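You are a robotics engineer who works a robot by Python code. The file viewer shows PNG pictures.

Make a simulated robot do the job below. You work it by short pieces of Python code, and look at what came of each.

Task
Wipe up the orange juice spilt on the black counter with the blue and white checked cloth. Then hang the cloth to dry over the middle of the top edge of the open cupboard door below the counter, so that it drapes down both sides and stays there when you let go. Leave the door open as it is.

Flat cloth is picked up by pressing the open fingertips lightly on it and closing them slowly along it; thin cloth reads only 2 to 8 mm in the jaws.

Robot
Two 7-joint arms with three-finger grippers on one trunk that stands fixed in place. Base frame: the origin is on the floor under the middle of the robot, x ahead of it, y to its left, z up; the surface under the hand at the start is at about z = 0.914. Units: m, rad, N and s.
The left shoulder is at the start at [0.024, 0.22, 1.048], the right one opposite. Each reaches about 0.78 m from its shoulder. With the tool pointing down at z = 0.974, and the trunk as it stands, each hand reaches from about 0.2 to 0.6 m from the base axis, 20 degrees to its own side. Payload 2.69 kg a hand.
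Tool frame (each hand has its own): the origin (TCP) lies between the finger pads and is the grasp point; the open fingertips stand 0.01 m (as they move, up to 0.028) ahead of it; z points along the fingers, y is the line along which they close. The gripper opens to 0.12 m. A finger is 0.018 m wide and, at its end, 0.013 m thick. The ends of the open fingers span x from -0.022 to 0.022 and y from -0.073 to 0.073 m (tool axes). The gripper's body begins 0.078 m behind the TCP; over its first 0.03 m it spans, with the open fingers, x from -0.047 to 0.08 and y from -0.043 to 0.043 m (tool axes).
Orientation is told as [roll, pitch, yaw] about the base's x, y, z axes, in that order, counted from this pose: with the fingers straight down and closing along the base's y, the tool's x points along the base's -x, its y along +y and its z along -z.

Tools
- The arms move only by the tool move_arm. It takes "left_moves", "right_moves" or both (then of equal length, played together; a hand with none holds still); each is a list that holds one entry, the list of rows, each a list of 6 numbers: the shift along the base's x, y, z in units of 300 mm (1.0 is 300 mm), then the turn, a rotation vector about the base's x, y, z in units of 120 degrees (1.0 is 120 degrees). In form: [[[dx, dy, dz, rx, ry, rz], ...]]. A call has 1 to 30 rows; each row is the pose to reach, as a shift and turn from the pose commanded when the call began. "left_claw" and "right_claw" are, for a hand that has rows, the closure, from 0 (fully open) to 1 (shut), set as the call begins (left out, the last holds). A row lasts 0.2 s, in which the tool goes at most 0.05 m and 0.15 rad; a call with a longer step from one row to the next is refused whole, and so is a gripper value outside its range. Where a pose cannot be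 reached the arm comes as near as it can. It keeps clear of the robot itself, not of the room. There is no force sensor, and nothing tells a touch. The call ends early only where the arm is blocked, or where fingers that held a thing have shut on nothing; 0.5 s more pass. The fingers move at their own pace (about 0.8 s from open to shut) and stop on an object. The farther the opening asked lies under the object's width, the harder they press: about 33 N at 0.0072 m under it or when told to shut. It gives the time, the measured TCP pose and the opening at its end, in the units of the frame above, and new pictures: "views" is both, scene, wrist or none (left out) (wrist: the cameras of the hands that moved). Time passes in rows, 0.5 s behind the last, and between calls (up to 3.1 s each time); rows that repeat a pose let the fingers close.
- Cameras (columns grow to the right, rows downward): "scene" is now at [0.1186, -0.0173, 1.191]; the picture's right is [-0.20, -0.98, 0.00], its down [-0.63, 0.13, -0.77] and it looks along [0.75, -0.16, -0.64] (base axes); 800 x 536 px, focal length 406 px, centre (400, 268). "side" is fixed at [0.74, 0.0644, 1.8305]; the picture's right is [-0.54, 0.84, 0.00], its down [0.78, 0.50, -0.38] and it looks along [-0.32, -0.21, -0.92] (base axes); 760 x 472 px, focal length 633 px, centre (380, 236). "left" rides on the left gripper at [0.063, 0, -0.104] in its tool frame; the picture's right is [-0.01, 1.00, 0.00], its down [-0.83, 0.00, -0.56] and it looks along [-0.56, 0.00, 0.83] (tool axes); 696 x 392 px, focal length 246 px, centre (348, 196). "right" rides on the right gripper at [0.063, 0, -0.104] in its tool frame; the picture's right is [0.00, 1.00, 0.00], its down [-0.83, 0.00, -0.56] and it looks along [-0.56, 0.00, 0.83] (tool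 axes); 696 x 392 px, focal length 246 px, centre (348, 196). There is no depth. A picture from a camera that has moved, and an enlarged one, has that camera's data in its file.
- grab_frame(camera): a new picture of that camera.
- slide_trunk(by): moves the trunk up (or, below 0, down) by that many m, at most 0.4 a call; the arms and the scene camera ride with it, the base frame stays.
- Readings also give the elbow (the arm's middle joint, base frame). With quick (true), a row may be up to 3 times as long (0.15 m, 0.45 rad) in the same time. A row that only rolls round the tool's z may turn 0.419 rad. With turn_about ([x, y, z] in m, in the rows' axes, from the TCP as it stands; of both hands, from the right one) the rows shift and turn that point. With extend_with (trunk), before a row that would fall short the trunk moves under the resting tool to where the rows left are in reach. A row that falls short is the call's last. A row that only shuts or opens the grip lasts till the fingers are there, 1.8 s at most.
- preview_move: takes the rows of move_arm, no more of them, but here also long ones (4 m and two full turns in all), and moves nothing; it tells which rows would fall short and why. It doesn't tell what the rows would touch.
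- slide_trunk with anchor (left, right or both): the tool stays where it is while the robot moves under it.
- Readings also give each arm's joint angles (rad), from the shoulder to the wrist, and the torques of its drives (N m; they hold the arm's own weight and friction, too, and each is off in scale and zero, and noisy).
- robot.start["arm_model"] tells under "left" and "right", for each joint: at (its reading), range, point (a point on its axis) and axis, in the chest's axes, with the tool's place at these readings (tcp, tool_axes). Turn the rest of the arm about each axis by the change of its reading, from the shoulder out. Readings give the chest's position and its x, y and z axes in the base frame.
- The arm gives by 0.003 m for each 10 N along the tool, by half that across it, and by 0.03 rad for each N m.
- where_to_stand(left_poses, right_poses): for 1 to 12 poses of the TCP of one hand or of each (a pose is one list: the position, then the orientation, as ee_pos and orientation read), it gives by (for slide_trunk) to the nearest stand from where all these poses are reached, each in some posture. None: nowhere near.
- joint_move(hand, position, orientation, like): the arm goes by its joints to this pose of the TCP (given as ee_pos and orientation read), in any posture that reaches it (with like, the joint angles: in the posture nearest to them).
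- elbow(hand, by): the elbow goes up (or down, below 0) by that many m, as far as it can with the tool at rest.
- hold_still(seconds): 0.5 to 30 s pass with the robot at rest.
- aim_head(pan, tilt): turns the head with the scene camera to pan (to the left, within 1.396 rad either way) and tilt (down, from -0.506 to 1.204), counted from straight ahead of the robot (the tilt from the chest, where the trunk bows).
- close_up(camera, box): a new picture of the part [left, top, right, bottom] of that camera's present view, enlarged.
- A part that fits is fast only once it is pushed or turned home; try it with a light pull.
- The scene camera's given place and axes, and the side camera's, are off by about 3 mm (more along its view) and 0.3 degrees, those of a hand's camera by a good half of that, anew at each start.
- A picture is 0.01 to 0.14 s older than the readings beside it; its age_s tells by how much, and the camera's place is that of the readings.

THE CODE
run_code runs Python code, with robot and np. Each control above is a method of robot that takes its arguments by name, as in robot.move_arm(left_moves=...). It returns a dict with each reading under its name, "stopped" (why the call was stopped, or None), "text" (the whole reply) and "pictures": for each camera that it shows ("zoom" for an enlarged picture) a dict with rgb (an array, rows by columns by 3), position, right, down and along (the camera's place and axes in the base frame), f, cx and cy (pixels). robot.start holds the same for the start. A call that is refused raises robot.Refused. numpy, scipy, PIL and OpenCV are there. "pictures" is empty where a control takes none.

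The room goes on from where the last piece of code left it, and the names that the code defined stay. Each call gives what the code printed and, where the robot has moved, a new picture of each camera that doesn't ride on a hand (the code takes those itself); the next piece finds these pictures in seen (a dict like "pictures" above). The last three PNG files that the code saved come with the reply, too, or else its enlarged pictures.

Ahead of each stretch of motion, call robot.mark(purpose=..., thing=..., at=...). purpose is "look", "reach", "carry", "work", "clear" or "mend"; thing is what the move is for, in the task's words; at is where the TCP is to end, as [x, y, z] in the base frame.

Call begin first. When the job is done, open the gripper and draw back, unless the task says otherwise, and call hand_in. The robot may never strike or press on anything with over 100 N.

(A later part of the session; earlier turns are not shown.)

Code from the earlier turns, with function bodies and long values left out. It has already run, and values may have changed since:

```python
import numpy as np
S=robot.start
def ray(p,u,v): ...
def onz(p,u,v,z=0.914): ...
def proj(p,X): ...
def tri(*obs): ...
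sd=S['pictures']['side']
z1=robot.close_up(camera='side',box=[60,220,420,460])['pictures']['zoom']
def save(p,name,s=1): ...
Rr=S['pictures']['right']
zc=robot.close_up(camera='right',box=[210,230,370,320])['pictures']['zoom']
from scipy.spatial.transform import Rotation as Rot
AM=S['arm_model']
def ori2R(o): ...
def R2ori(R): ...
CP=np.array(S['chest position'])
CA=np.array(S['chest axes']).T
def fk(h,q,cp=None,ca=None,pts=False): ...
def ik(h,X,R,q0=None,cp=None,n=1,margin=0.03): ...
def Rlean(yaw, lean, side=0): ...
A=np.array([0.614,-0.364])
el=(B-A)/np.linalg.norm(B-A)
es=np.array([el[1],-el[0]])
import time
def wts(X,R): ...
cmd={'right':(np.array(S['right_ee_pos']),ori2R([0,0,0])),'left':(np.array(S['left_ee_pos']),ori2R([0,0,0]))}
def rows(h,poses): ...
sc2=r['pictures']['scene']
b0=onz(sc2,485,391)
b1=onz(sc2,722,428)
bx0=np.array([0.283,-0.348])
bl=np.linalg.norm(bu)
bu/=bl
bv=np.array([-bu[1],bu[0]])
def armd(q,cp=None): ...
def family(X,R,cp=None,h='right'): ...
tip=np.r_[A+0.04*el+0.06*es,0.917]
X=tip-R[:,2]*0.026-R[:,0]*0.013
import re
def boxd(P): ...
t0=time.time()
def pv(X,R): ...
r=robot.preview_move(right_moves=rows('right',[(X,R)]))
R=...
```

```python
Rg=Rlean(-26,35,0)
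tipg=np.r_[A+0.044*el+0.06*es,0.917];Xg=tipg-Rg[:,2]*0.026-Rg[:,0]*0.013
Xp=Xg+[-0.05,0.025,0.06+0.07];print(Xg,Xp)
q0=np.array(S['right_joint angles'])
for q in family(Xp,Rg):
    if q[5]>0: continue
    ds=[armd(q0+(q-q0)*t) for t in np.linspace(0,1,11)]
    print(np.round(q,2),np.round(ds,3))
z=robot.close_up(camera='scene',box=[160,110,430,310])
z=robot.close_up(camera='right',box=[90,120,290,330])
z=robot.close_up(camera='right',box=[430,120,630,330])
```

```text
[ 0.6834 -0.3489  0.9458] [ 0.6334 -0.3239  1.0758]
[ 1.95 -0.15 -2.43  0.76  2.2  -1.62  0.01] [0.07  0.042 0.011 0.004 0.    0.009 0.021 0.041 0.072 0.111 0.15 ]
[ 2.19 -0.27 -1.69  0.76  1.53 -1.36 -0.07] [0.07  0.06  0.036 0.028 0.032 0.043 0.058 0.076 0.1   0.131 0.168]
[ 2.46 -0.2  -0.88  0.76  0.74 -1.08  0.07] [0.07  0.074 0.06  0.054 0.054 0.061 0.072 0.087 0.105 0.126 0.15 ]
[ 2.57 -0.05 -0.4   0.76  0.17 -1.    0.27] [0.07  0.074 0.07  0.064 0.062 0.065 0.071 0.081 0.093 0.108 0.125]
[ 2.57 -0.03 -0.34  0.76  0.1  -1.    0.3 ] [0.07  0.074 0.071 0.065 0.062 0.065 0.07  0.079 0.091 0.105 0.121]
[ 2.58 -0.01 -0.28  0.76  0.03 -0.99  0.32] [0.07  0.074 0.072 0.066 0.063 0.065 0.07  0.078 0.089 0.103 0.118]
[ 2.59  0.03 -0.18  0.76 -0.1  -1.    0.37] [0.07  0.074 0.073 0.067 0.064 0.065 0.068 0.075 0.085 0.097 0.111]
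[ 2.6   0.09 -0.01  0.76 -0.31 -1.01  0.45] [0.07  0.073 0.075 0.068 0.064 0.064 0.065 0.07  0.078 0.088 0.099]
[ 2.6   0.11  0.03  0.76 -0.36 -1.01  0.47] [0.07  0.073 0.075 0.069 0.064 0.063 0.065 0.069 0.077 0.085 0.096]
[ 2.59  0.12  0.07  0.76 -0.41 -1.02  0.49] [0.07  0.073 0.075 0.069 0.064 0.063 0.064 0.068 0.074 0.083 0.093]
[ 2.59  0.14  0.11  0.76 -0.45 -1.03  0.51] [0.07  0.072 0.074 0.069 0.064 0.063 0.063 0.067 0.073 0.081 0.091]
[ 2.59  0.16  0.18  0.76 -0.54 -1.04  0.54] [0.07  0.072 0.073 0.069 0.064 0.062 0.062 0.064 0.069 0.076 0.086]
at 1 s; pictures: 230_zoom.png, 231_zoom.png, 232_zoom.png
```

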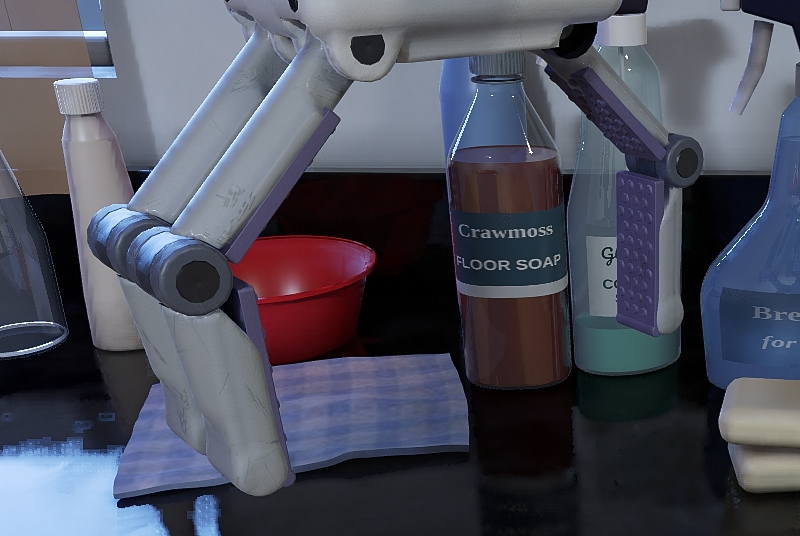

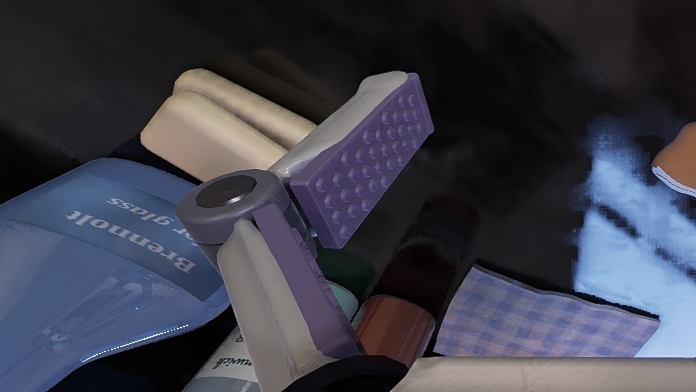

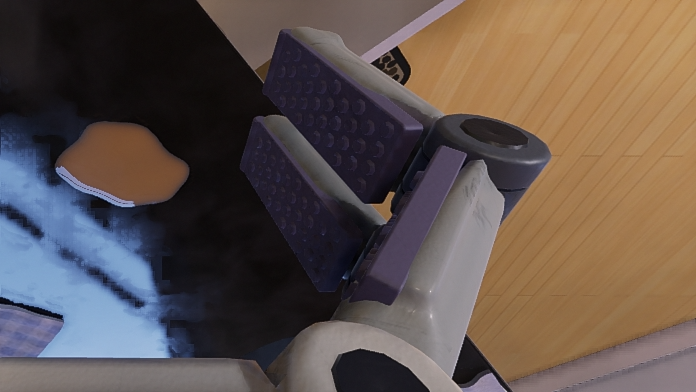

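```python
Xp=np.array([0.59,-0.295,1.115]);Rp=Rlean(-26,32)
for q3 in [0.1,-0.1,-0.3,-0.5]:
    q,e=ik('right',Xp,Rp,[2.8,0.1+q3*0.5,q3,1.0,-0.3-q3,-1.1,0.4+0.4*q3])
    print(np.round(q,2),round(e,4),np.round([armd(q0+(q-q0)*t) for t in np.linspace(0,1,11)],3))
    if q3==-0.3: qp=q;print([fk('right',q0+(q-q0)*t)[0] for t in np.linspace(0,1,6)])
```

```text
[ 2.77  0.09  0.09  0.91 -0.39 -1.11  0.53] 0.0 [0.07  0.076 0.083 0.084 0.084 0.085 0.089 0.094 0.101 0.109 0.118]
[ 2.77  0.01 -0.09  0.91 -0.18 -1.08  0.43] 0.0 [0.07  0.078 0.085 0.083 0.084 0.087 0.092 0.099 0.109 0.12  0.132]
[ 2.76 -0.07 -0.26  0.91  0.04 -1.08  0.33] 0.0 [0.07  0.079 0.083 0.082 0.084 0.088 0.094 0.104 0.115 0.128 0.143]
[array([ 0.347 , -0.2104,  1.1001]), array([ 0.3861, -0.2055,  1.0682]), array([ 0.4332, -0.2174,  1.0453]), array([ 0.4859, -0.2442,  1.0398]), array([ 0.5398, -0.2758,  1.0614]), array([ 0.59 , -0.295,  1.115])]
[ 2.73 -0.15 -0.44  0.91  0.26 -1.09  0.23] 0.0 [0.07  0.079 0.081 0.079 0.082 0.087 0.096 0.107 0.12  0.136 0.154]
at 1 s; pictures: none, as the robot has not moved
```

```python
Xp=np.array([0.555,-0.275,1.085]);Rp=Rlean(-26,26)
qp,e=ik('right',Xp,Rp,[2.8,-0.07,-0.25,1.05,0.05,-1.2,0.3])
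tr=np.array([fk('right',q0+(qp-q0)*t)[0] for t in np.linspace(0,1,11)]);cl=[armd(q0+(qp-q0)*t) for t in np.linspace(0,1,11)]
print(qp,e,tr[:,2].min(),np.round(cl,3))
def st(r):
    global CP,CA,last
    last=r;CP=np.array(r['chest position']);CA=np.array(r['chest axes']).T
    print(r['text']);print('stopped',r['stopped'],'box clearance',round(armd(r['right_joint angles']),3))
if tr[:,2].min()>1.085-0.048 and min(cl)>0.068:
    robot.mark(purpose='reach',thing='blue and white checked cloth',at=[float(a) for a in Xg])
    r=robot.joint_move(hand='right',position=[float(a) for a in Xp],orientation=[float(a) for a in R2ori(Rp)],like=[float(a) for a in qp]);st(r)
    cmd['right']=(Xp,Rp)
```

```text
[ 2.8416 -0.1105 -0.2354  1.1274  0.0723 -1.0518  0.3348] 2.7175406393961642e-08 1.0299803766433933 [0.07  0.081 0.09  0.09  0.094 0.1   0.108 0.117 0.128 0.14  0.154]
at 1 s; pictures: none, as the robot has not moved
```

```python
Xp=np.array([0.55,-0.28,1.065]);Rp=Rlean(-26,22)
qp,e=ik('right',Xp,Rp,[2.8,-0.03,-0.2,1.05,0.0,-1.2,0.3])
tr=np.array([fk('right',q0+(qp-q0)*t)[0] for t in np.linspace(0,1,11)]);cl=[armd(q0+(qp-q0)*t) for t in np.linspace(0,1,11)]
print(qp,e,tr[:,2].min(),np.round(cl,3))
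if tr[:,2].min()>Xp[2]-0.045 and min(cl)>0.068:
    robot.mark(purpose='reach',thing='blue and white checked cloth',at=[float(a) for a in Xg])
    r=robot.joint_move(hand='right',position=[float(a) for a in Xp],orientation=[float(a) for a in R2ori(Rp)],like=[float(a) for a in qp]);st(r)
    cmd['right']=(Xp,Rp)
```

```text
[ 2.813  -0.0575 -0.1894  1.1197  0.0246 -1.0853  0.3474] 2.113714837857213e-08 1.0258278081953782 [0.07  0.08  0.087 0.086 0.088 0.093 0.099 0.107 0.117 0.127 0.14 ]
time_s: 3.5
left_ee_pos: [0.3338, 0.0816, 1.1211]
left_orientation: [-0.001, -0.003, 0.003]
left_opening: 0.1197
left_joint angles: [2.805, 0.372, 1.25, 1.503, -0.688, -1.731, 1.052]
left_joint torques: [9.46, 1.01, 4.02, -4.61, -0.16, 0.08, 0.14]
left_elbow: [0.1882, 0.2998, 1.2806]
right_ee_pos: [0.5512, -0.2784, 1.0643]
right_orientation: [0.001, -0.38, -0.452]
right_opening: 0.1197
right_joint angles: [2.808, -0.059, -0.195, 1.122, 0.035, -1.084, 0.339]
right_joint torques: [21.72, -0.66, -0.34, -8.55, -0.24, 0.28, -0.08]
right_elbow: [0.2053, -0.2091, 1.2747]
trunk travel left (down, up): [-0.41, 0.027]
chest position: [0.0037, -0.0006, 1.0539]
chest axes: [[0.9671, 0.0, -0.2545], [0.0, 1.0, 0.0001], [0.2545, -0.0001, 0.9671]]
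head pan, tilt: [-0.749, 0.45]
stopped None box clearance 0.139
at 3 s; pictures: scene, side
```

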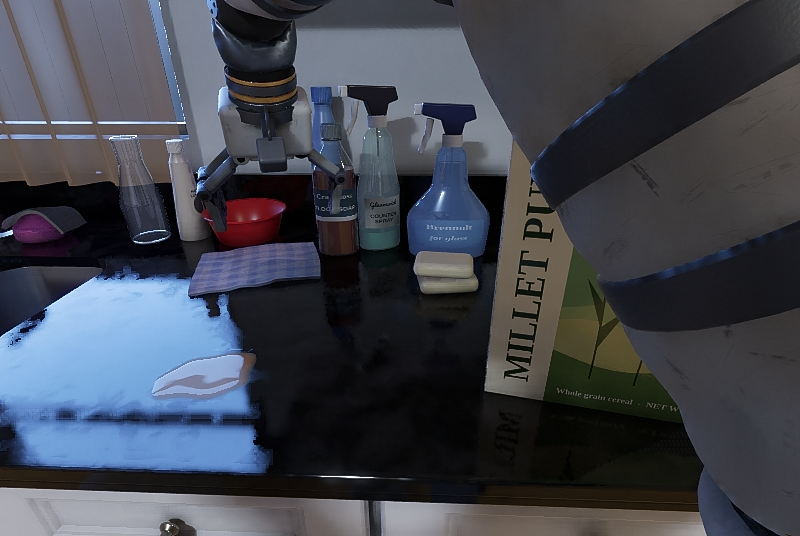

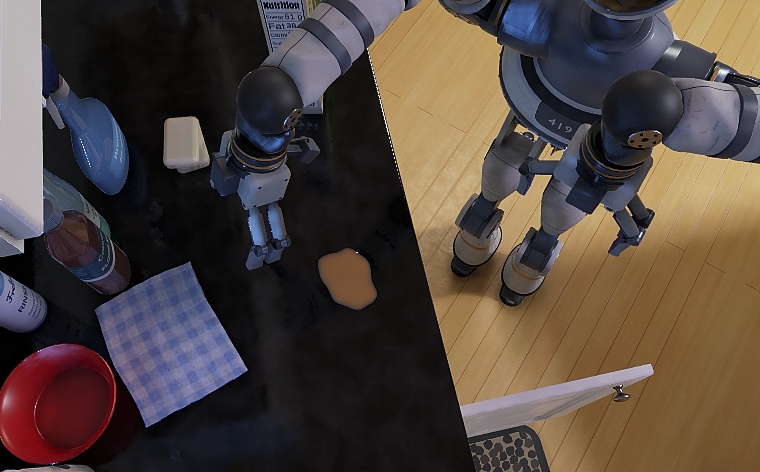

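```python
r=robot.slide_trunk(by=-0.06);st(r)
w=robot.grab_frame(camera='right')['pictures']['right'];save(w,'r.png',1.5)
```

```text
time_s: 4.8
left_ee_pos: [0.3337, 0.082, 1.0616]
left_orientation: [-0.004, -0.001, 0.004]
left_opening: 0.1197
left_joint angles: [2.964, 0.419, 1.395, 1.569, -0.709, -1.792, 1.176]
left_joint torques: [9.04, 0.05, 3.98, -4.11, -0.13, 0.02, 0.1]
left_elbow: [0.2143, 0.314, 1.2028]
right_ee_pos: [0.5497, -0.2788, 1.0071]
right_orientation: [0.004, -0.387, -0.456]
right_opening: 0.1197
right_joint angles: [2.962, -0.377, -0.721, 1.271, 0.679, -1.175, -0.047]
right_joint torques: [20.38, 1.44, -2.57, -7.2, 0.0, 0.33, 0.0]
right_elbow: [0.2297, -0.1305, 1.1923]
trunk travel left (down, up): [-0.35, 0.087]
chest position: [0.0321, 0.0008, 0.988]
chest axes: [[0.9011, 0.0001, -0.4336], [0.0, 1.0, 0.0001], [0.4336, -0.0001, 0.9011]]
head pan, tilt: [-0.749, 0.449]
stopped None box clearance 0.176
at 5 s; pictures: scene, side, r.png
```

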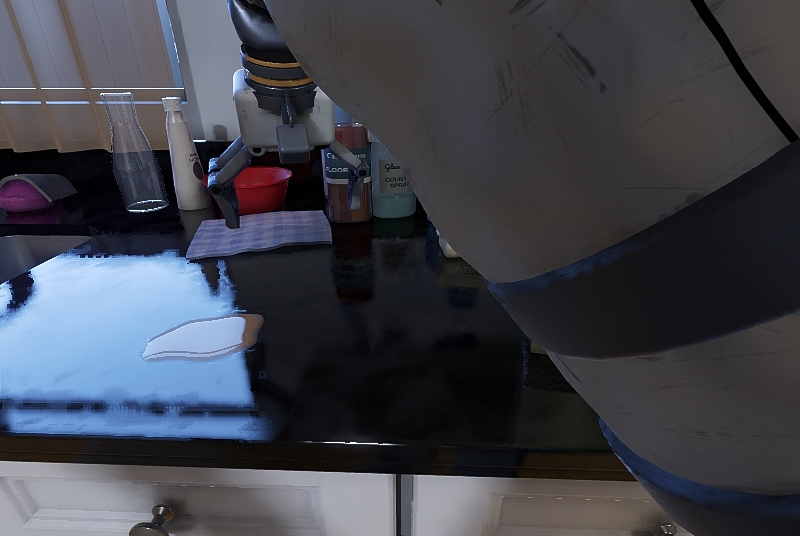

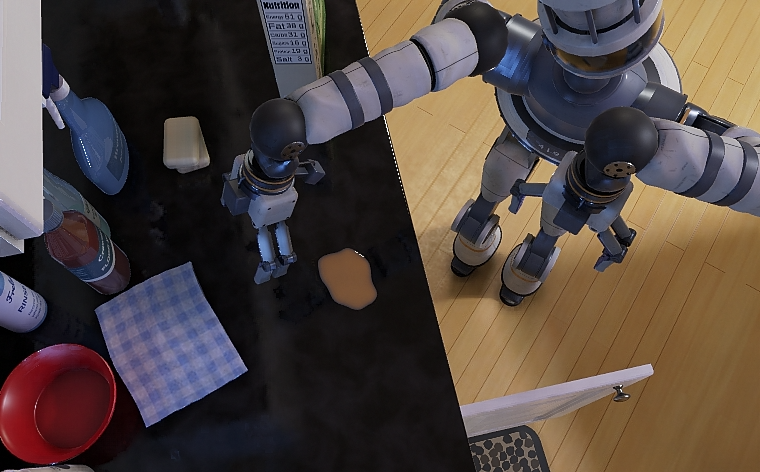

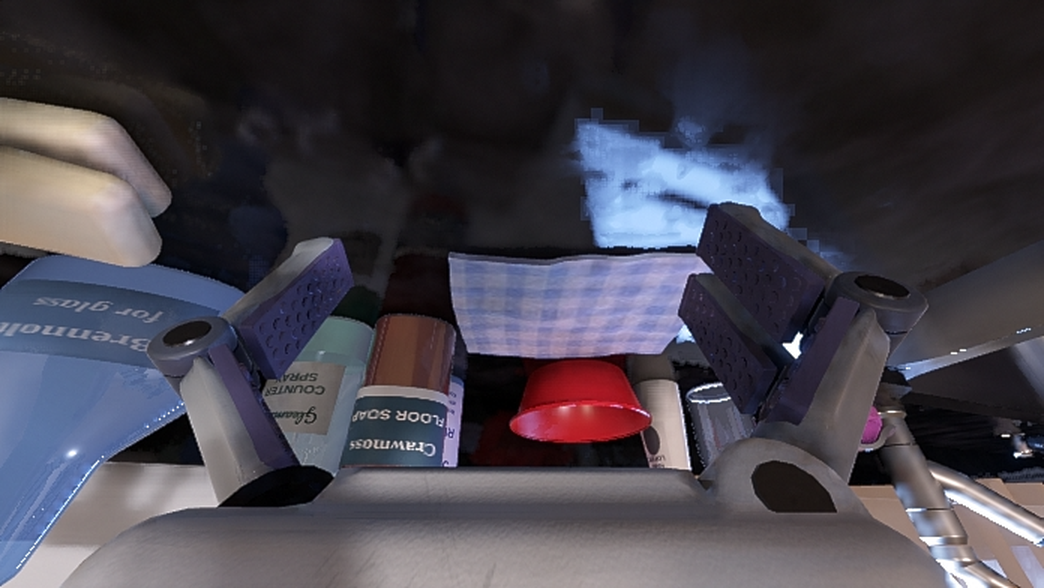

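```python
from scipy.spatial.transform import Slerp
from scipy.interpolate import PchipInterpolator
print(onz(w,449/1.5,256/1.5,0.919),onz(w,467/1.5,351/1.5,0.919),onz(w,662/1.5,353/1.5,0.919))
cmd['right']=(np.array([0.55,-0.279,1.007]),Rp);cmd['left']=(np.array(last['left_ee_pos']),ori2R([0,0,0]))
def path(h,wps,step=0.035,astep=0.12,n=None):
    P=[cmd[h]]+list(wps);d=[0]
    for (a,Ra),(b,Rb) in zip(P[:-1],P[1:]):
        d.append(d[-1]+max(np.linalg.norm(b-a)/step,Rot.from_matrix(Rb@Ra.T).magnitude()/astep,1e-3))
    n=n or int(np.ceil(d[-1]));ts=np.minimum(np.linspace(0,d[-1],n+1)[1:],d[-1])
    f=PchipInterpolator(d,np.array([p[0] for p in P]));s=Slerp(d,Rot.from_matrix([p[1] for p in P]))
    return [(f(t),s(t).as_matrix()) for t in ts]
def go(rp=None,lp=None,claw=None,views='none',**kw):
    a=dict(views=views,**kw)
    if rp: a['right_moves']=rows('right',rp)
    if lp: a['left_moves']=rows('left',lp)
    if claw is not None: a['right_claw']=float(claw)
    r=robot.move_arm(**a)
    if rp: cmd['right']=rp[-1]
    if lp: cmd['left']=lp[-1]
    st(r)
    print('err mm',1000*(np.array(r['right_ee_pos'])-cmd['right'][0]),'rot',Rot.from_matrix(ori2R(r['right_orientation'])@cmd['right'][1].T).as_rotvec())
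    return r
def wd(X,R): return np.linalg.norm(X-0.22*R[:,2]-fk('right',last['right_joint angles'],pts=True)[2][1])
Rg=Rlean(-26,33,7)
tipg=np.r_[A+0.044*el+0.06*es,0.917];Xg=tipg-Rg[:,2]*0.026-Rg[:,0]*0.0155
print(Xg,wd(Xg,Rg))
pp=path('right',[(Xg+[-0.008,0.003,0.022],Rg)],step=0.025)
t=robot.preview_move(right_moves=rows('right',pp))['text'];print(t,len(pp))
if 'every row' in t:
    r=go(pp,claw=0.54,views='wrist');w=r['pictures']['right'];save(w,'r.png',1.5)
```

```text
[ 0.6127 -0.365   0.919 ] [ 0.7418 -0.4344  0.919 ] [ 0.8322 -0.2602  0.919 ]
[ 0.6846 -0.3536  0.947 ] 0.5480089131130327
every row is in reach 7
time_s: 6.7
left_ee_pos: [0.3336, 0.0822, 1.0615]
left_orientation: [-0.004, 0.0, 0.004]
left_opening: 0.1197
left_joint angles: [2.964, 0.417, 1.393, 1.569, -0.707, -1.792, 1.175]
left_joint torques: [8.8, -0.29, 4.09, -4.49, -0.13, -0.05, 0.11]
left_elbow: [0.2143, 0.314, 1.2028]
right_ee_pos: [0.6759, -0.351, 0.9664]
right_orientation: [0.146, -0.571, -0.534]
right_opening: 0.0549
right_joint angles: [2.602, -0.047, -0.724, 0.719, 0.703, -1.004, 0.052]
right_joint torques: [25.99, -1.46, -1.13, -7.32, 0.33, 0.52, -0.11]
right_elbow: [0.3034, -0.2271, 1.1221]
right joints allow a turn about the tool's z of: [2.967, -3.316]
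trunk travel left (down, up): [-0.35, 0.087]
chest position: [0.0319, 0.001, 0.9881]
chest axes: [[0.9013, -0.0001, -0.4333], [0.0, 1.0, -0.0001], [0.4333, 0.0001, 0.9013]]
head pan, tilt: [-0.749, 0.449]
stopped None box clearance 0.124
err mm [-0.6646 -0.3948 -2.6219] rot [ 0.0005 -0.0002 -0.0009]
at 7 s; pictures: scene, side, r.png
```

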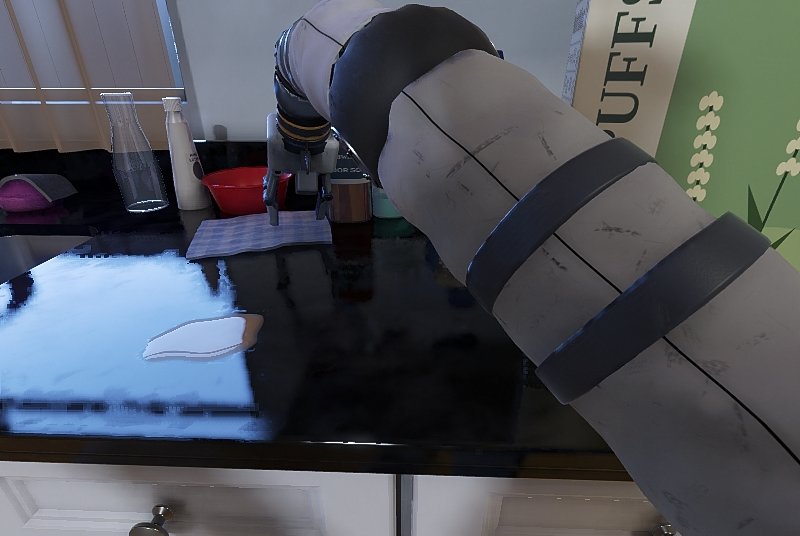

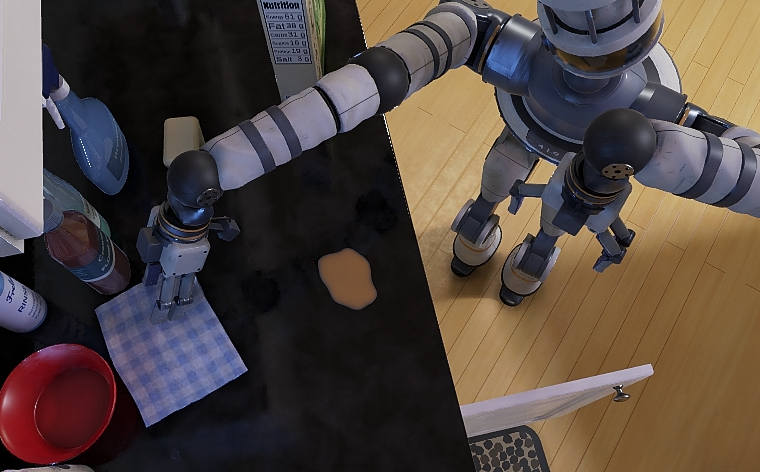

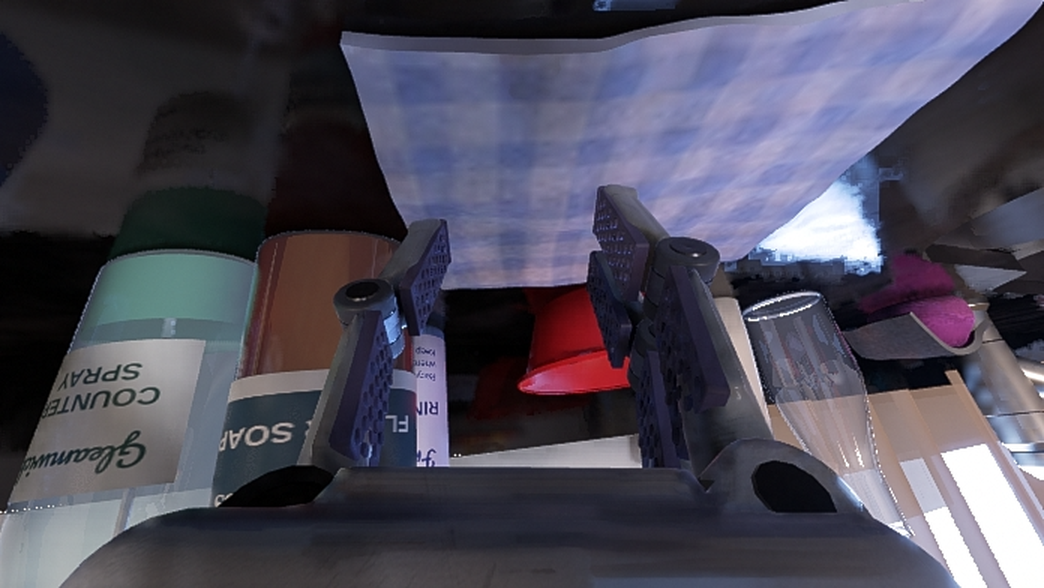

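```python
def pose(r=None):
    r=r or last;return np.array(r['right_ee_pos']),ori2R(r['right_orientation'])
def intool(p,u,v,xt,r=None):
    X,R=pose(r);o,d=ray(p,u,v);o=R.T@(o-X);d=R.T@d;return o+d*(xt-o[0])/d[0]
print('open',intool(Rr,341/1.5,240/1.5,0.009,S),intool(Rr,711/1.5,204/1.5,0.022,S))
a=intool(w,446/1.5,221/1.5,0.009);b=intool(w,598/1.5,187/1.5,0.022);print(a,b,intool(w,451/1.5,261/1.5,-0.009),intool(w,593/1.5,233/1.5,0.004))
X,R=pose()
def st_(P): return np.array([(P[:2]-A)@el,(P[:2]-A)@es,P[2]])
print(st_(X+R@a),st_(X+R@b))
zw=robot.close_up(camera='right',box=[200,0,460,200])['pictures']['zoom']
zs=robot.close_up(camera='scene',box=[230,170,370,265])['pictures']['zoom']
print(tri((w,341/1.5,44/1.5),(z1,283,82)),tri((w,341/1.5,44/1.5),(zc,204,143)))
```

```text
open [ 0.009  -0.062   0.0089] [0.022  0.0576 0.0085]
[ 0.009  -0.0283  0.0259] [0.022  0.0275 0.0264] [-0.009  -0.0285  0.0276] [0.004  0.0278 0.0267]
[0.014  0.0565 0.9365] [0.0703 0.0458 0.9359]
(array([ 0.6143, -0.3643,  0.9187]), [array([ 3.4, -2.5]), array([-1.4, -1.4])]) (array([ 0.6145, -0.3659,  0.9176]), [array([ 1.1, -1.5]), array([-1.9,  0.7])])
at 7 s; pictures: 241_zoom.png, 242_zoom.png
```

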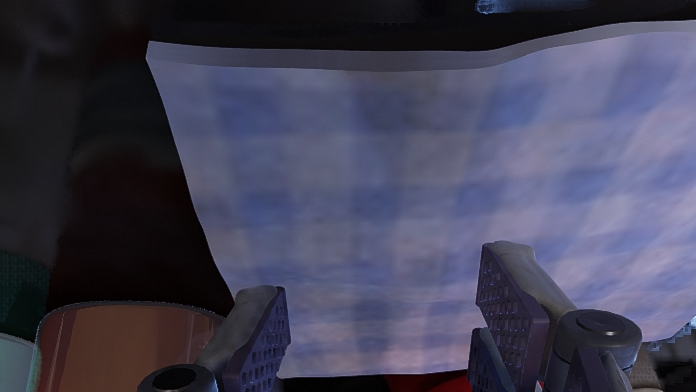

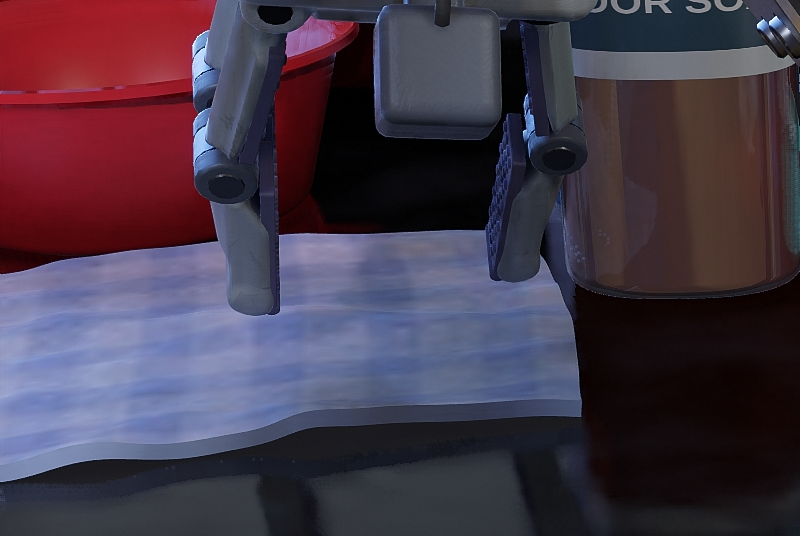

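```python
print(st_(onz(w,385/1.5,190/1.5,0.918)),st_(onz(w,372/1.5,145/1.5,0.918)))
cmd['right']=(pose()[0],cmd['right'][1])
def ztip(wo): return 0.028-0.075+np.sqrt(0.075**2-(wo/2-0.0112)**2)
def corners(wo):
    z=ztip(wo);return np.array([[0.009,-wo/2,z],[0.008,-wo/2-0.010,z],[0.022,wo/2,z],[0.021,wo/2+0.01,z],[-0.009,-wo/2,z],[-0.022,wo/2,z]])
def tippose(xy,R,wo,zlow):
    X=np.r_[xy,0]-R@np.array([0.0155,0,ztip(wo)]);X[2]=zlow-(corners(wo)@R.T)[:,2].min();return X,R
gxy=A+0.047*el+0.06*es
P=tippose(gxy,Rlean(-26,33,6.3),0.055,0.916);print(P[0],wd(*P),(P[0]+corners(0.055)@P[1].T)[:,2])
robot.mark(purpose='reach',thing='blue and white checked cloth',at=[float(a) for a in P[0]])
r=go(path('right',[P],n=4),views='wrist');w=r['pictures']['right'];save(w,'r.png',1.5)
zs=robot.close_up(camera='scene',box=[230,170,370,265])['pictures']['zoom'];save(zs,'z.png')
```

```text
[-0.0096  0.0579  0.918 ] [-0.0063  0.035   0.918 ]
[ 0.6859 -0.3505  0.9467] 0.5494816931510087 [0.917  0.9164 0.916  0.9176 0.9267 0.9398]
time_s: 8.2
left_ee_pos: [0.3335, 0.0822, 1.0613]
left_orientation: [-0.004, 0.0, 0.004]
left_opening: 0.1197
left_joint angles: [2.962, 0.417, 1.393, 1.569, -0.707, -1.792, 1.175]
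left_joint torques: [9.18, 0.67, 4.33, -4.5, -0.15, -0.08, 0.14]
left_elbow: [0.2143, 0.314, 1.2028]
right_ee_pos: [0.6857, -0.3517, 0.9479]
right_orientation: [0.129, -0.572, -0.523]
right_opening: 0.0549
right_joint angles: [2.532, -0.024, -0.728, 0.634, 0.691, -1.005, 0.086]
right_joint torques: [22.45, -0.56, -1.3, -6.32, -0.07, 0.29, -0.04]
right_elbow: [0.3136, -0.2323, 1.1015]
right joints allow a turn about the tool's z of: [2.967, -3.316]
trunk travel left (down, up): [-0.35, 0.087]
chest position: [0.0317, 0.0011, 0.9882]
chest axes: [[0.9014, -0.0001, -0.4331], [0.0, 1.0, -0.0002], [0.4331, 0.0002, 0.9014]]
head pan, tilt: [-0.749, 0.449]
stopped None box clearance 0.119
err mm [-0.2325 -1.1527  1.1614] rot [-0.0014  0.0008  0.0009]
at 8 s; pictures: scene, side, r.png, z.png
```

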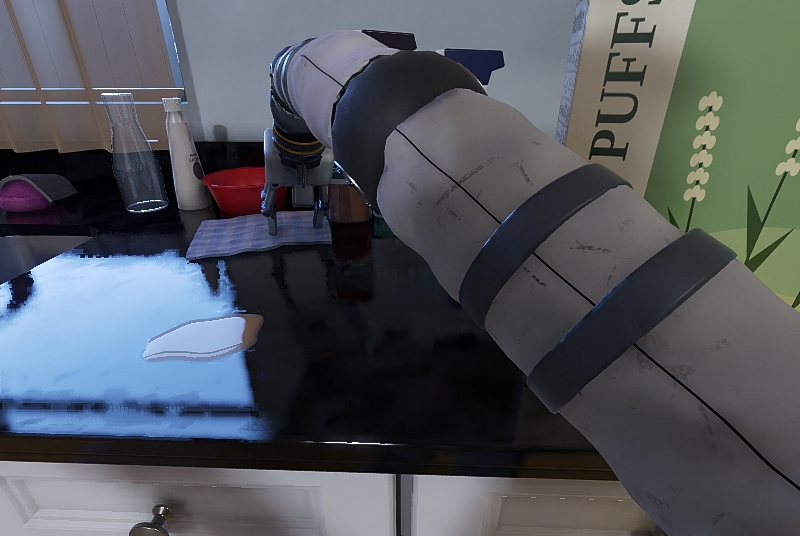

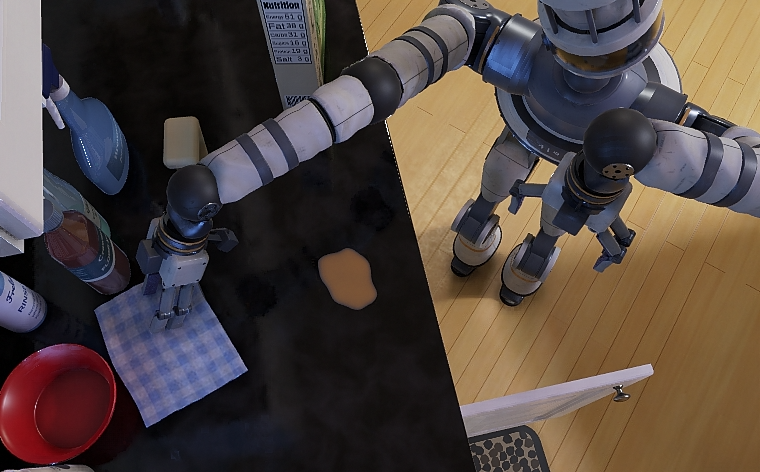

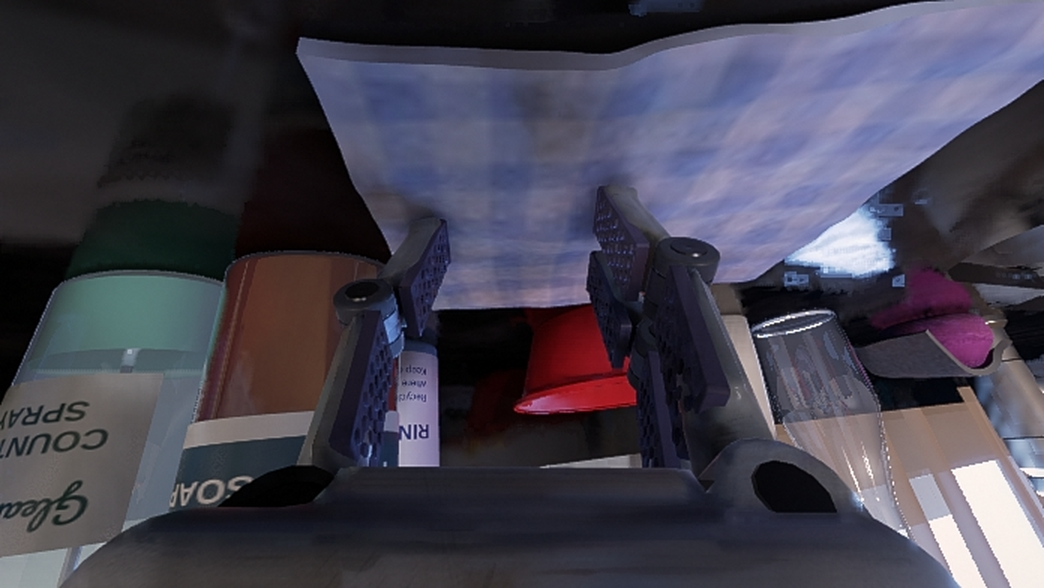

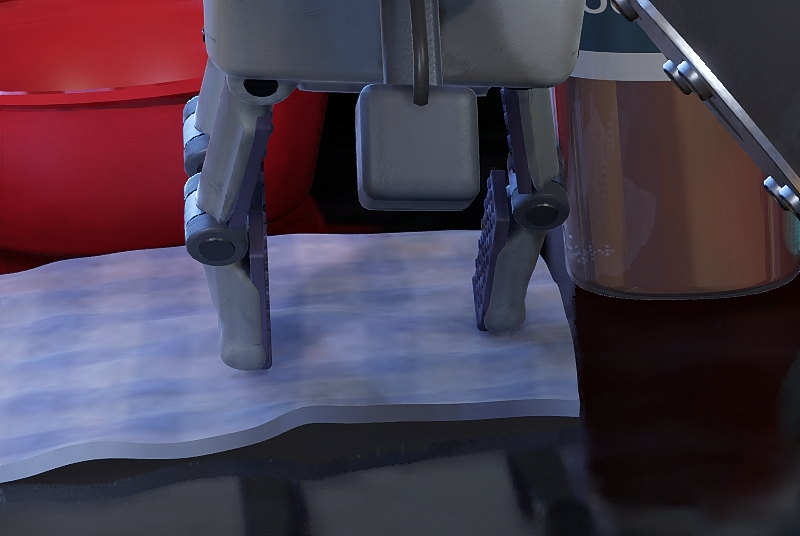

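```python
ims=[]
for wo,ro in [(0.042,7.7),(0.029,10.2)]:
    P=tippose(gxy,Rlean(-26,33,ro),wo,0.9155)
    r=go(path('right',[P],n=2),claw=1-wo/0.1197)
    ims.append(robot.close_up(camera='scene',box=[230,170,370,265])['pictures']['zoom'])
save(ims[0],'z0.png');save(ims[1],'z1.png');w=robot.grab_frame(camera='right')['pictures']['right'];save(w,'r.png',1.5)
```

```text
time_s: 9.2
left_ee_pos: [0.3337, 0.0821, 1.0612]
left_orientation: [-0.004, 0.0, 0.004]
left_opening: 0.1197
left_joint angles: [2.962, 0.417, 1.393, 1.569, -0.707, -1.792, 1.175]
left_joint torques: [9.65, 0.31, 4.09, -4.33, -0.18, -0.01, 0.11]
left_elbow: [0.2143, 0.314, 1.2028]
right_ee_pos: [0.6855, -0.3508, 0.9491]
right_orientation: [0.161, -0.574, -0.542]
right_opening: 0.0409
right_joint angles: [2.553, -0.024, -0.712, 0.672, 0.707, -0.983, 0.066]
right_joint torques: [24.03, -1.38, -1.19, -5.88, 0.01, 0.18, -0.08]
right_elbow: [0.3107, -0.231, 1.1094]
right joints allow a turn about the tool's z of: [2.967, -3.316]
trunk travel left (down, up): [-0.35, 0.087]
chest position: [0.0319, 0.001, 0.9881]
chest axes: [[0.9012, -0.0001, -0.4333], [0.0, 1.0, -0.0001], [0.4333, 0.0001, 0.9012]]
head pan, tilt: [-0.749, 0.449]
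stopped None box clearance 0.119
err mm [0.5104 0.2521 1.8031] rot [-0.0012 -0.0038 -0.0008]
time_s: 10.0
left_ee_pos: [0.3337, 0.0821, 1.0612]
left_orientation: [-0.004, 0.0, 0.004]
left_opening: 0.1197
left_joint angles: [2.962, 0.417, 1.393, 1.569, -0.707, -1.792, 1.175]
left_joint torques: [9.63, 0.48, 4.13, -4.42, -0.12, -0.03, 0.16]
left_elbow: [0.2143, 0.314, 1.2028]
right_ee_pos: [0.685, -0.3524, 0.948]
right_orientation: [0.214, -0.565, -0.57]
right_opening: 0.0276
right_joint angles: [2.569, -0.009, -0.686, 0.698, 0.73, -0.967, 0.045]
right_joint torques: [24.82, -0.65, -1.05, -6.5, 0.04, 0.28, -0.13]
right_elbow: [0.3107, -0.2359, 1.1155]
right joints allow a turn about the tool's z of: [2.967, -3.316]
trunk travel left (down, up): [-0.35, 0.087]
chest position: [0.032, 0.0009, 0.9881]
chest axes: [[0.9012, 0.0, -0.4334], [0.0, 1.0, 0.0], [0.4334, 0.0, 0.9012]]
head pan, tilt: [-0.749, 0.449]
stopped None box clearance 0.115
err mm [ 0.9197 -0.1922  0.2233] rot [ 0.0023 -0.0006 -0.0003]
at 10 s; pictures: scene, side, z0.png, z1.png, r.png
```

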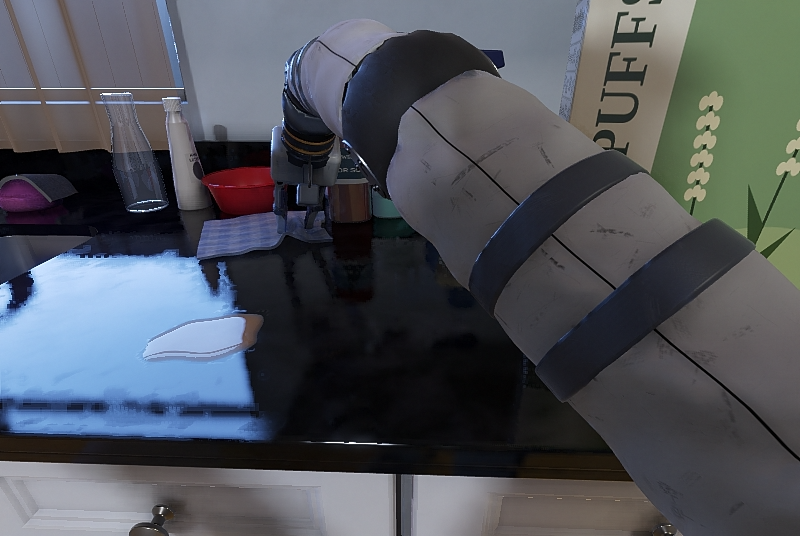

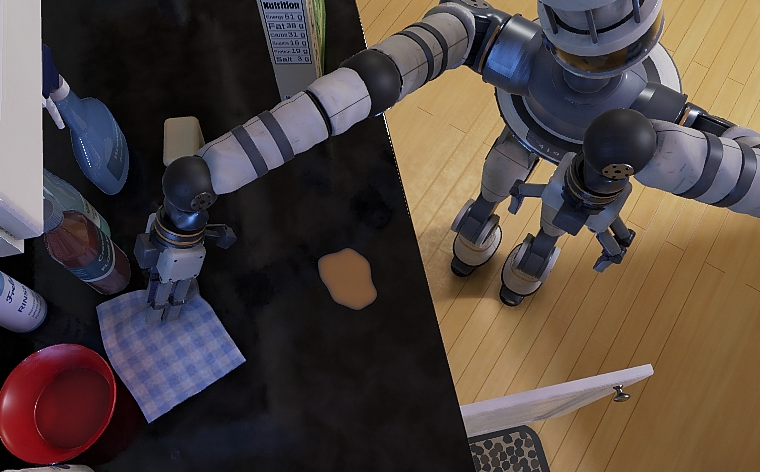

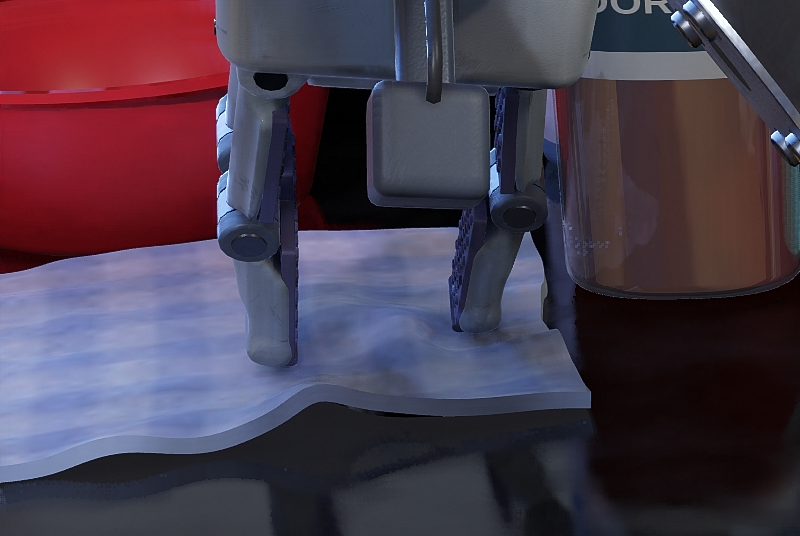

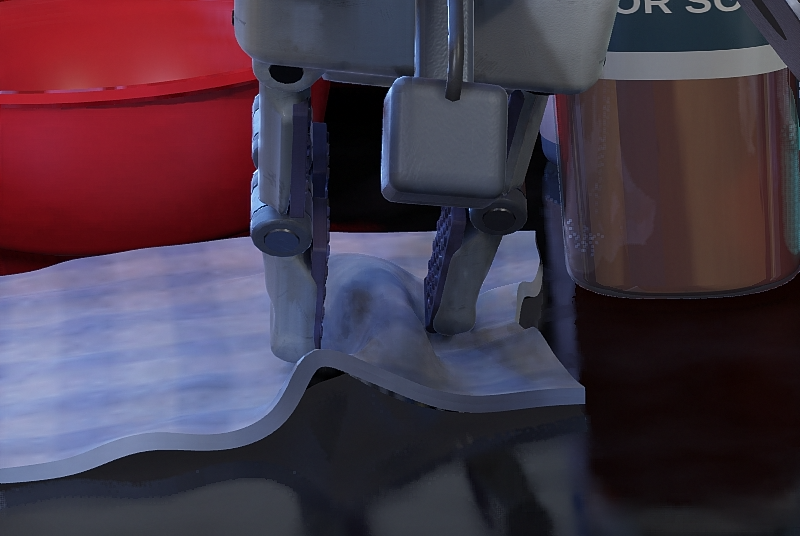

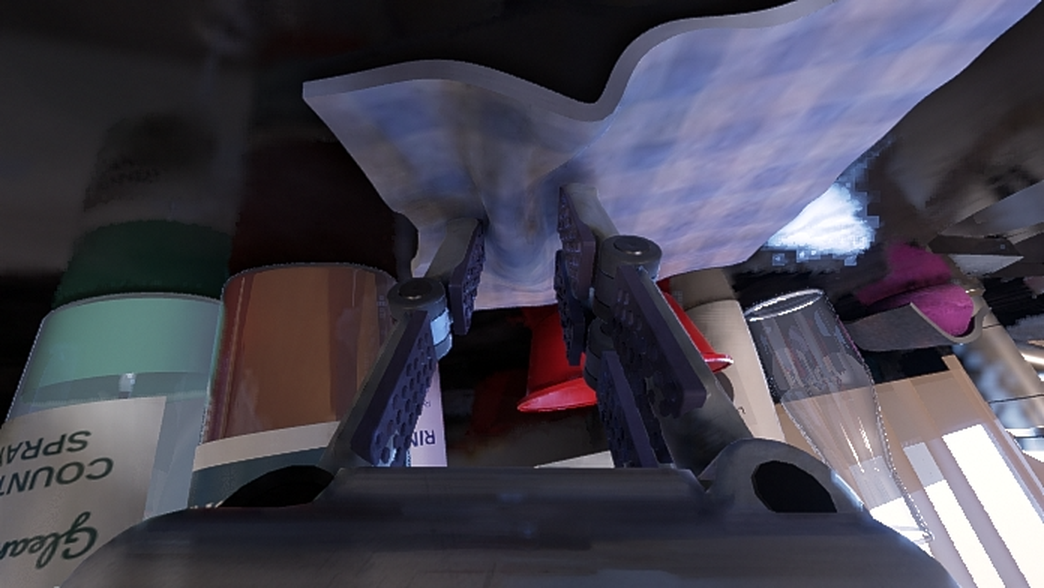

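```python
def st(r):
    global CP,CA,last
    last=r;CP=np.array(r['chest position']);CA=np.array(r['chest axes']).T
    print({k:r[k] for k in ['time_s','stopped','right_ee_pos','right_orientation','right_opening','right_joint angles','right_joint torques','right_elbow','left_ee_pos','chest position']},'box',round(armd(r['right_joint angles']),3))
P=tippose(gxy,Rlean(-26,33,11),0.016,0.915)
r=go(path('right',[P],n=1),claw=1-0.016/0.1197)
r=go([P],claw=1,views='wrist');w=r['pictures']['right'];save(w,'r.png',1.5)
zs=robot.close_up(camera='scene',box=[230,170,370,265])['pictures']['zoom'];save(zs,'z.png')
```

```text
{'time_s': 10.5, 'stopped': None, 'right_ee_pos': [0.6848, -0.3524, 0.9501], 'right_orientation': [0.228, -0.567, -0.58], 'right_opening': 0.0157, 'right_joint angles': [2.58, -0.009, -0.677, 0.723, 0.738, -0.951, 0.033], 'right_joint torques': [23.07, -1.26, -1.31, -7.16, 0.14, 0.27, -0.06], 'right_elbow': [0.3077, -0.2338, 1.1192], 'left_ee_pos': [0.3337, 0.0821, 1.0612], 'chest position': [0.0319, 0.001, 0.9881]} box 0.115
err mm [0.9138 0.2004 1.8695] rot [-0.0014 -0.0026 -0.0028]
{'time_s': 15.7, 'stopped': None, 'right_ee_pos': [0.6847, -0.3522, 0.9502], 'right_orientation': [0.231, -0.566, -0.579], 'right_opening': 0.0065, 'right_joint angles': [2.583, -0.01, -0.675, 0.728, 0.738, -0.948, 0.031], 'right_joint torques': [23.59, -1.29, -1.22, -6.39, 0.08, 0.13, -0.09], 'right_elbow': [0.3073, -0.235, 1.1184], 'left_ee_pos': [0.3338, 0.0821, 1.0612], 'chest position': [0.032, 0.001, 0.9881]} box 0.115
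err mm [0.8138 0.4004 1.9695] rot [ 0.0012 -0.0031 -0.0002]
at 16 s; pictures: scene, side, r.png, z.png
```

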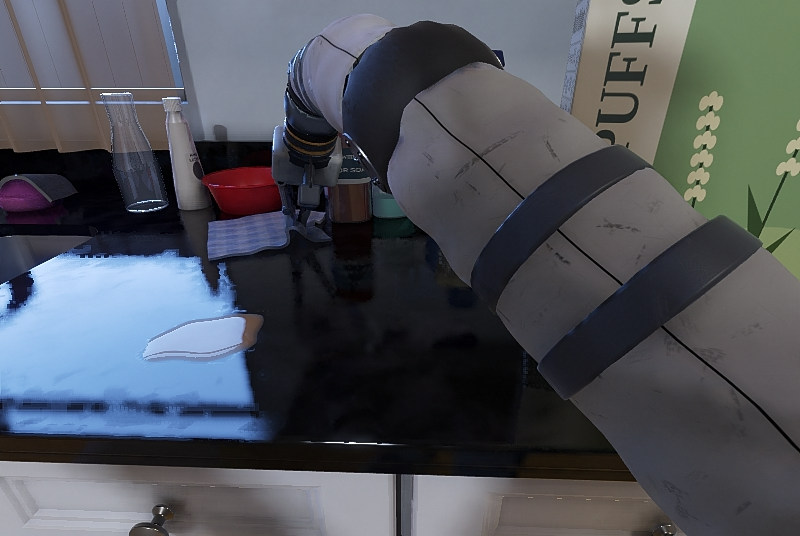

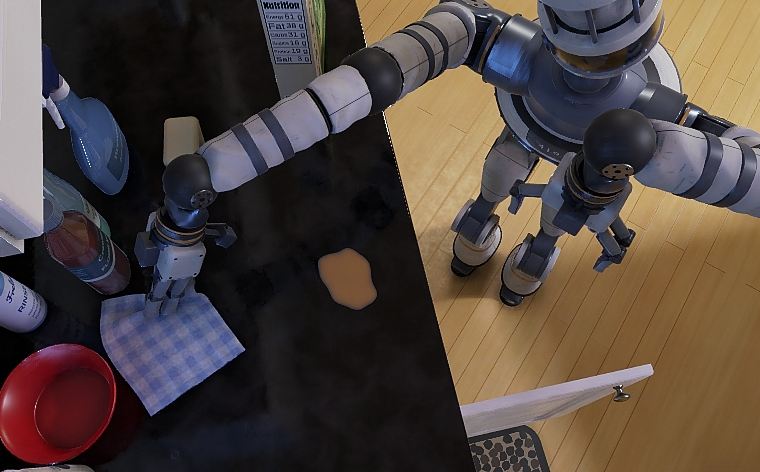

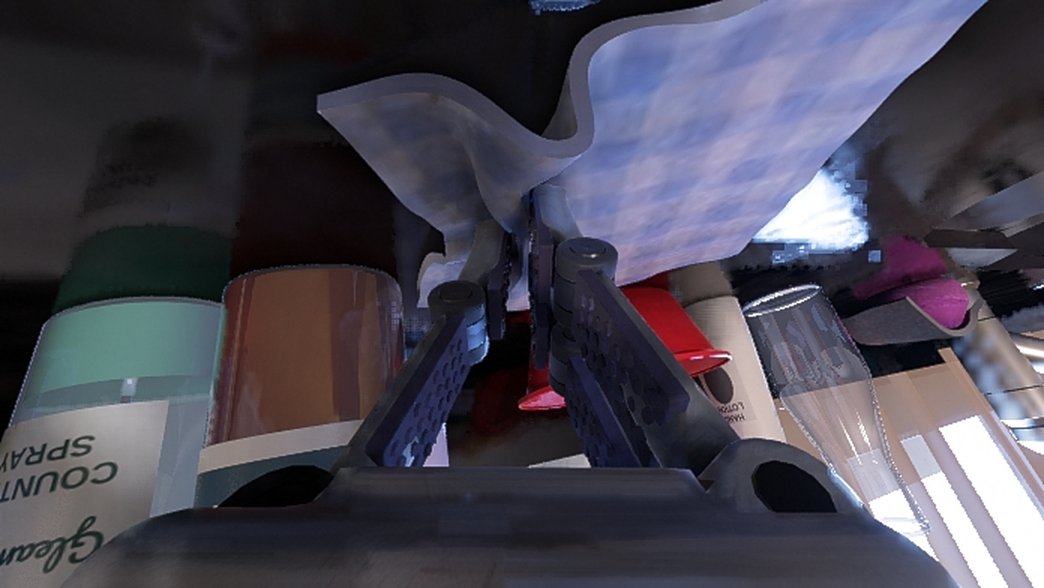

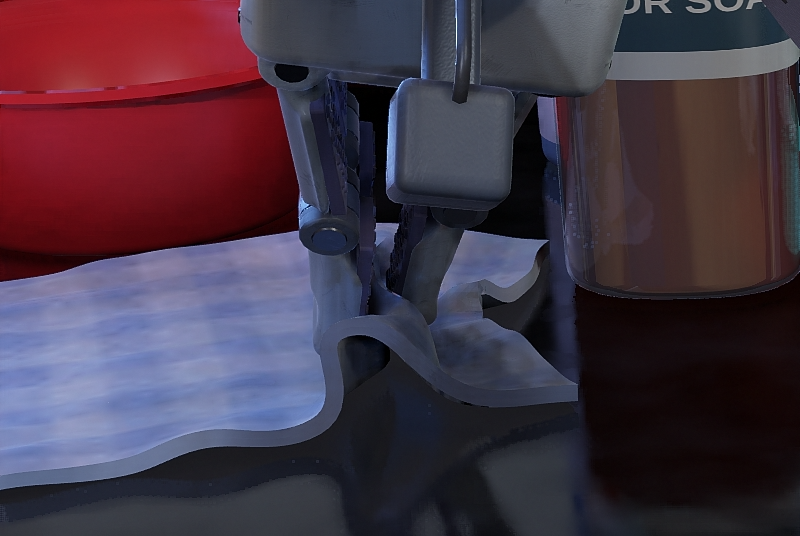

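```python
TP=np.array([0.0155,0,0.0275])
def tp(x,y,z,R): return np.array([x,y,z])-R@TP,R
print(cmd['right'][0]+cmd['right'][1]@TP)
wps=[tp(0.66,-0.33,0.985,Rlean(-26,34,11)),tp(0.62,-0.27,1.055,Rlean(-26,38,13)),tp(0.595,-0.15,1.07,Rlean(-26,38,18)),tp(0.585,-0.03,1.07,Rlean(-26,36,24))]
pp=path('right',wps,step=0.03);print(len(pp),[round(wd(*p),3) for p in pp])
lp=path('left',[(np.array([0.27,0.50,1.03]),Rlean(25,25))],n=len(pp))
print(robot.preview_move(right_moves=rows('right',pp),left_moves=rows('left',lp))['text'])
def sim(pp,h='right'):
    q=np.array(last[h+'_joint angles'])
    for X,R in pp:
        q,e=ik(h,X,R,q,margin=0.003);print(np.round(q,2),round(e,4),fk(h,q,pts=True)[2][3],round(armd(q),3) if h=='right' else '')
sim(pp);sim(lp,'left')
```

```text
[ 0.6883 -0.3481  0.9173]
14 [np.float64(0.54), np.float64(0.536), np.float64(0.53), np.float64(0.522), np.float64(0.515), np.float64(0.506), np.float64(0.5), np.float64(0.495), np.float64(0.491), np.float64(0.49), np.float64(0.49), np.float64(0.492), np.float64(0.496), np.float64(0.502)]
left hand would fall short: row 7, 8, 9, 10, 11, 12, 13, 14 (row 7: joint 1, 6 at its end (1 is at the shoulder); short by 0.026 m and 0.035 rad; another posture of the arm reaches the last pose; with extend_with the robot looks for a place from which the rows are in reach)
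[ 2.65 -0.04 -0.7   0.78  0.75 -0.98  0.02] 0.0 [ 0.2985 -0.2262  1.1337] 0.119
[ 2.71 -0.08 -0.74  0.82  0.78 -1.02  0.01] 0.0 [ 0.2884 -0.2145  1.149 ] 0.126
[ 2.77 -0.14 -0.78  0.89  0.82 -1.04 -0.01] 0.0 [ 0.2772 -0.1993  1.1628] 0.134
[ 2.84 -0.2  -0.8   0.97  0.85 -1.05 -0.01] 0.0 [ 0.2623 -0.1811  1.1772] 0.144
[ 2.91 -0.26 -0.8   1.04  0.86 -1.06 -0.  ] 0.0 [ 0.2462 -0.1628  1.1891] 0.154
[ 2.95 -0.34 -0.82  1.11  0.92 -1.06 -0.01] 0.0 [ 0.2336 -0.1404  1.1932] 0.169
[ 2.96 -0.4  -0.84  1.13  0.95 -1.1   0.02] 0.0032 [ 0.2274 -0.1257  1.1925] 0.182
[ 2.96 -0.4  -0.81  1.04  0.91 -1.17  0.13] 0.0142 [ 0.2279 -0.1251  1.1919] 0.194
[ 2.96 -0.4  -0.75  0.95  0.85 -1.22  0.25] 0.0235 [ 0.2285 -0.124   1.1908] 0.206
[ 2.96 -0.4  -0.67  0.86  0.76 -1.25  0.37] 0.0303 [ 0.2294 -0.1224  1.1894] 0.218
[ 2.96 -0.4  -0.57  0.78  0.67 -1.28  0.49] 0.0341 [ 0.2301 -0.1203  1.1877] 0.225
[ 2.96 -0.4  -0.45  0.71  0.56 -1.29  0.62] 0.0361 [ 0.2308 -0.1175  1.1858] 0.227
[ 2.96 -0.4  -0.3   0.65  0.42 -1.29  0.74] 0.0359 [ 0.2312 -0.114   1.1837] 0.228
[ 2.96 -0.4  -0.13  0.61  0.27 -1.27  0.86] 0.0336 [ 0.2309 -0.1097  1.1816] 0.231
[ 2.96  0.52  1.42  1.66 -0.75 -1.81  1.21] 0.0 [0.2102 0.3405 1.1932] 
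[ 2.96  0.62  1.45  1.74 -0.79 -1.84  1.24] 0.0 [0.2017 0.3668 1.1829] 
[ 2.96  0.72  1.47  1.81 -0.83 -1.88  1.26] 0.0 [0.1919 0.3912 1.1707] 
[ 2.96  0.81  1.49  1.87 -0.87 -1.92  1.27] 0.0 [0.1809 0.4136 1.1568] 
[ 2.96  0.91  1.52  1.92 -0.91 -1.96  1.26] 0.0 [0.169  0.4338 1.1414] 
[ 2.96  1.01  1.54  1.96 -0.96 -2.    1.25] 0.0012 [0.156  0.4521 1.1245] 
[ 2.96  1.12  1.55  2.02 -1.01 -2.    1.22] 0.0127 [0.1403 0.4705 1.1031] 
[ 2.96  1.23  1.56  2.06 -1.08 -2.    1.17] 0.0242 [0.1237 0.4856 1.0806] 
[ 2.96  1.33  1.57  2.08 -1.15 -2.    1.1 ] 0.0349 [0.1066 0.4975 1.0574] 
[ 2.96  1.44  1.58  2.09 -1.23 -2.    1.01] 0.044 [0.0892 0.506  1.0339] 
[ 2.96  1.53  1.59  2.09 -1.32 -2.    0.91] 0.0508 [0.0723 0.5112 1.0113] 
[ 2.    1.72  2.56  2.09 -1.34 -2.    0.76] 0.0353 [0.0233 0.5115 1.0037] 
[ 1.98  1.76  2.56  2.03 -1.39 -2.    0.68] 0.0262 [0.0118 0.5102 1.0048] 
[ 1.96  1.79  2.56  1.96 -1.45 -2.    0.61] 0.0171 [0.0039 0.5089 1.006 ]
at 16 s; pictures: scene, side
```

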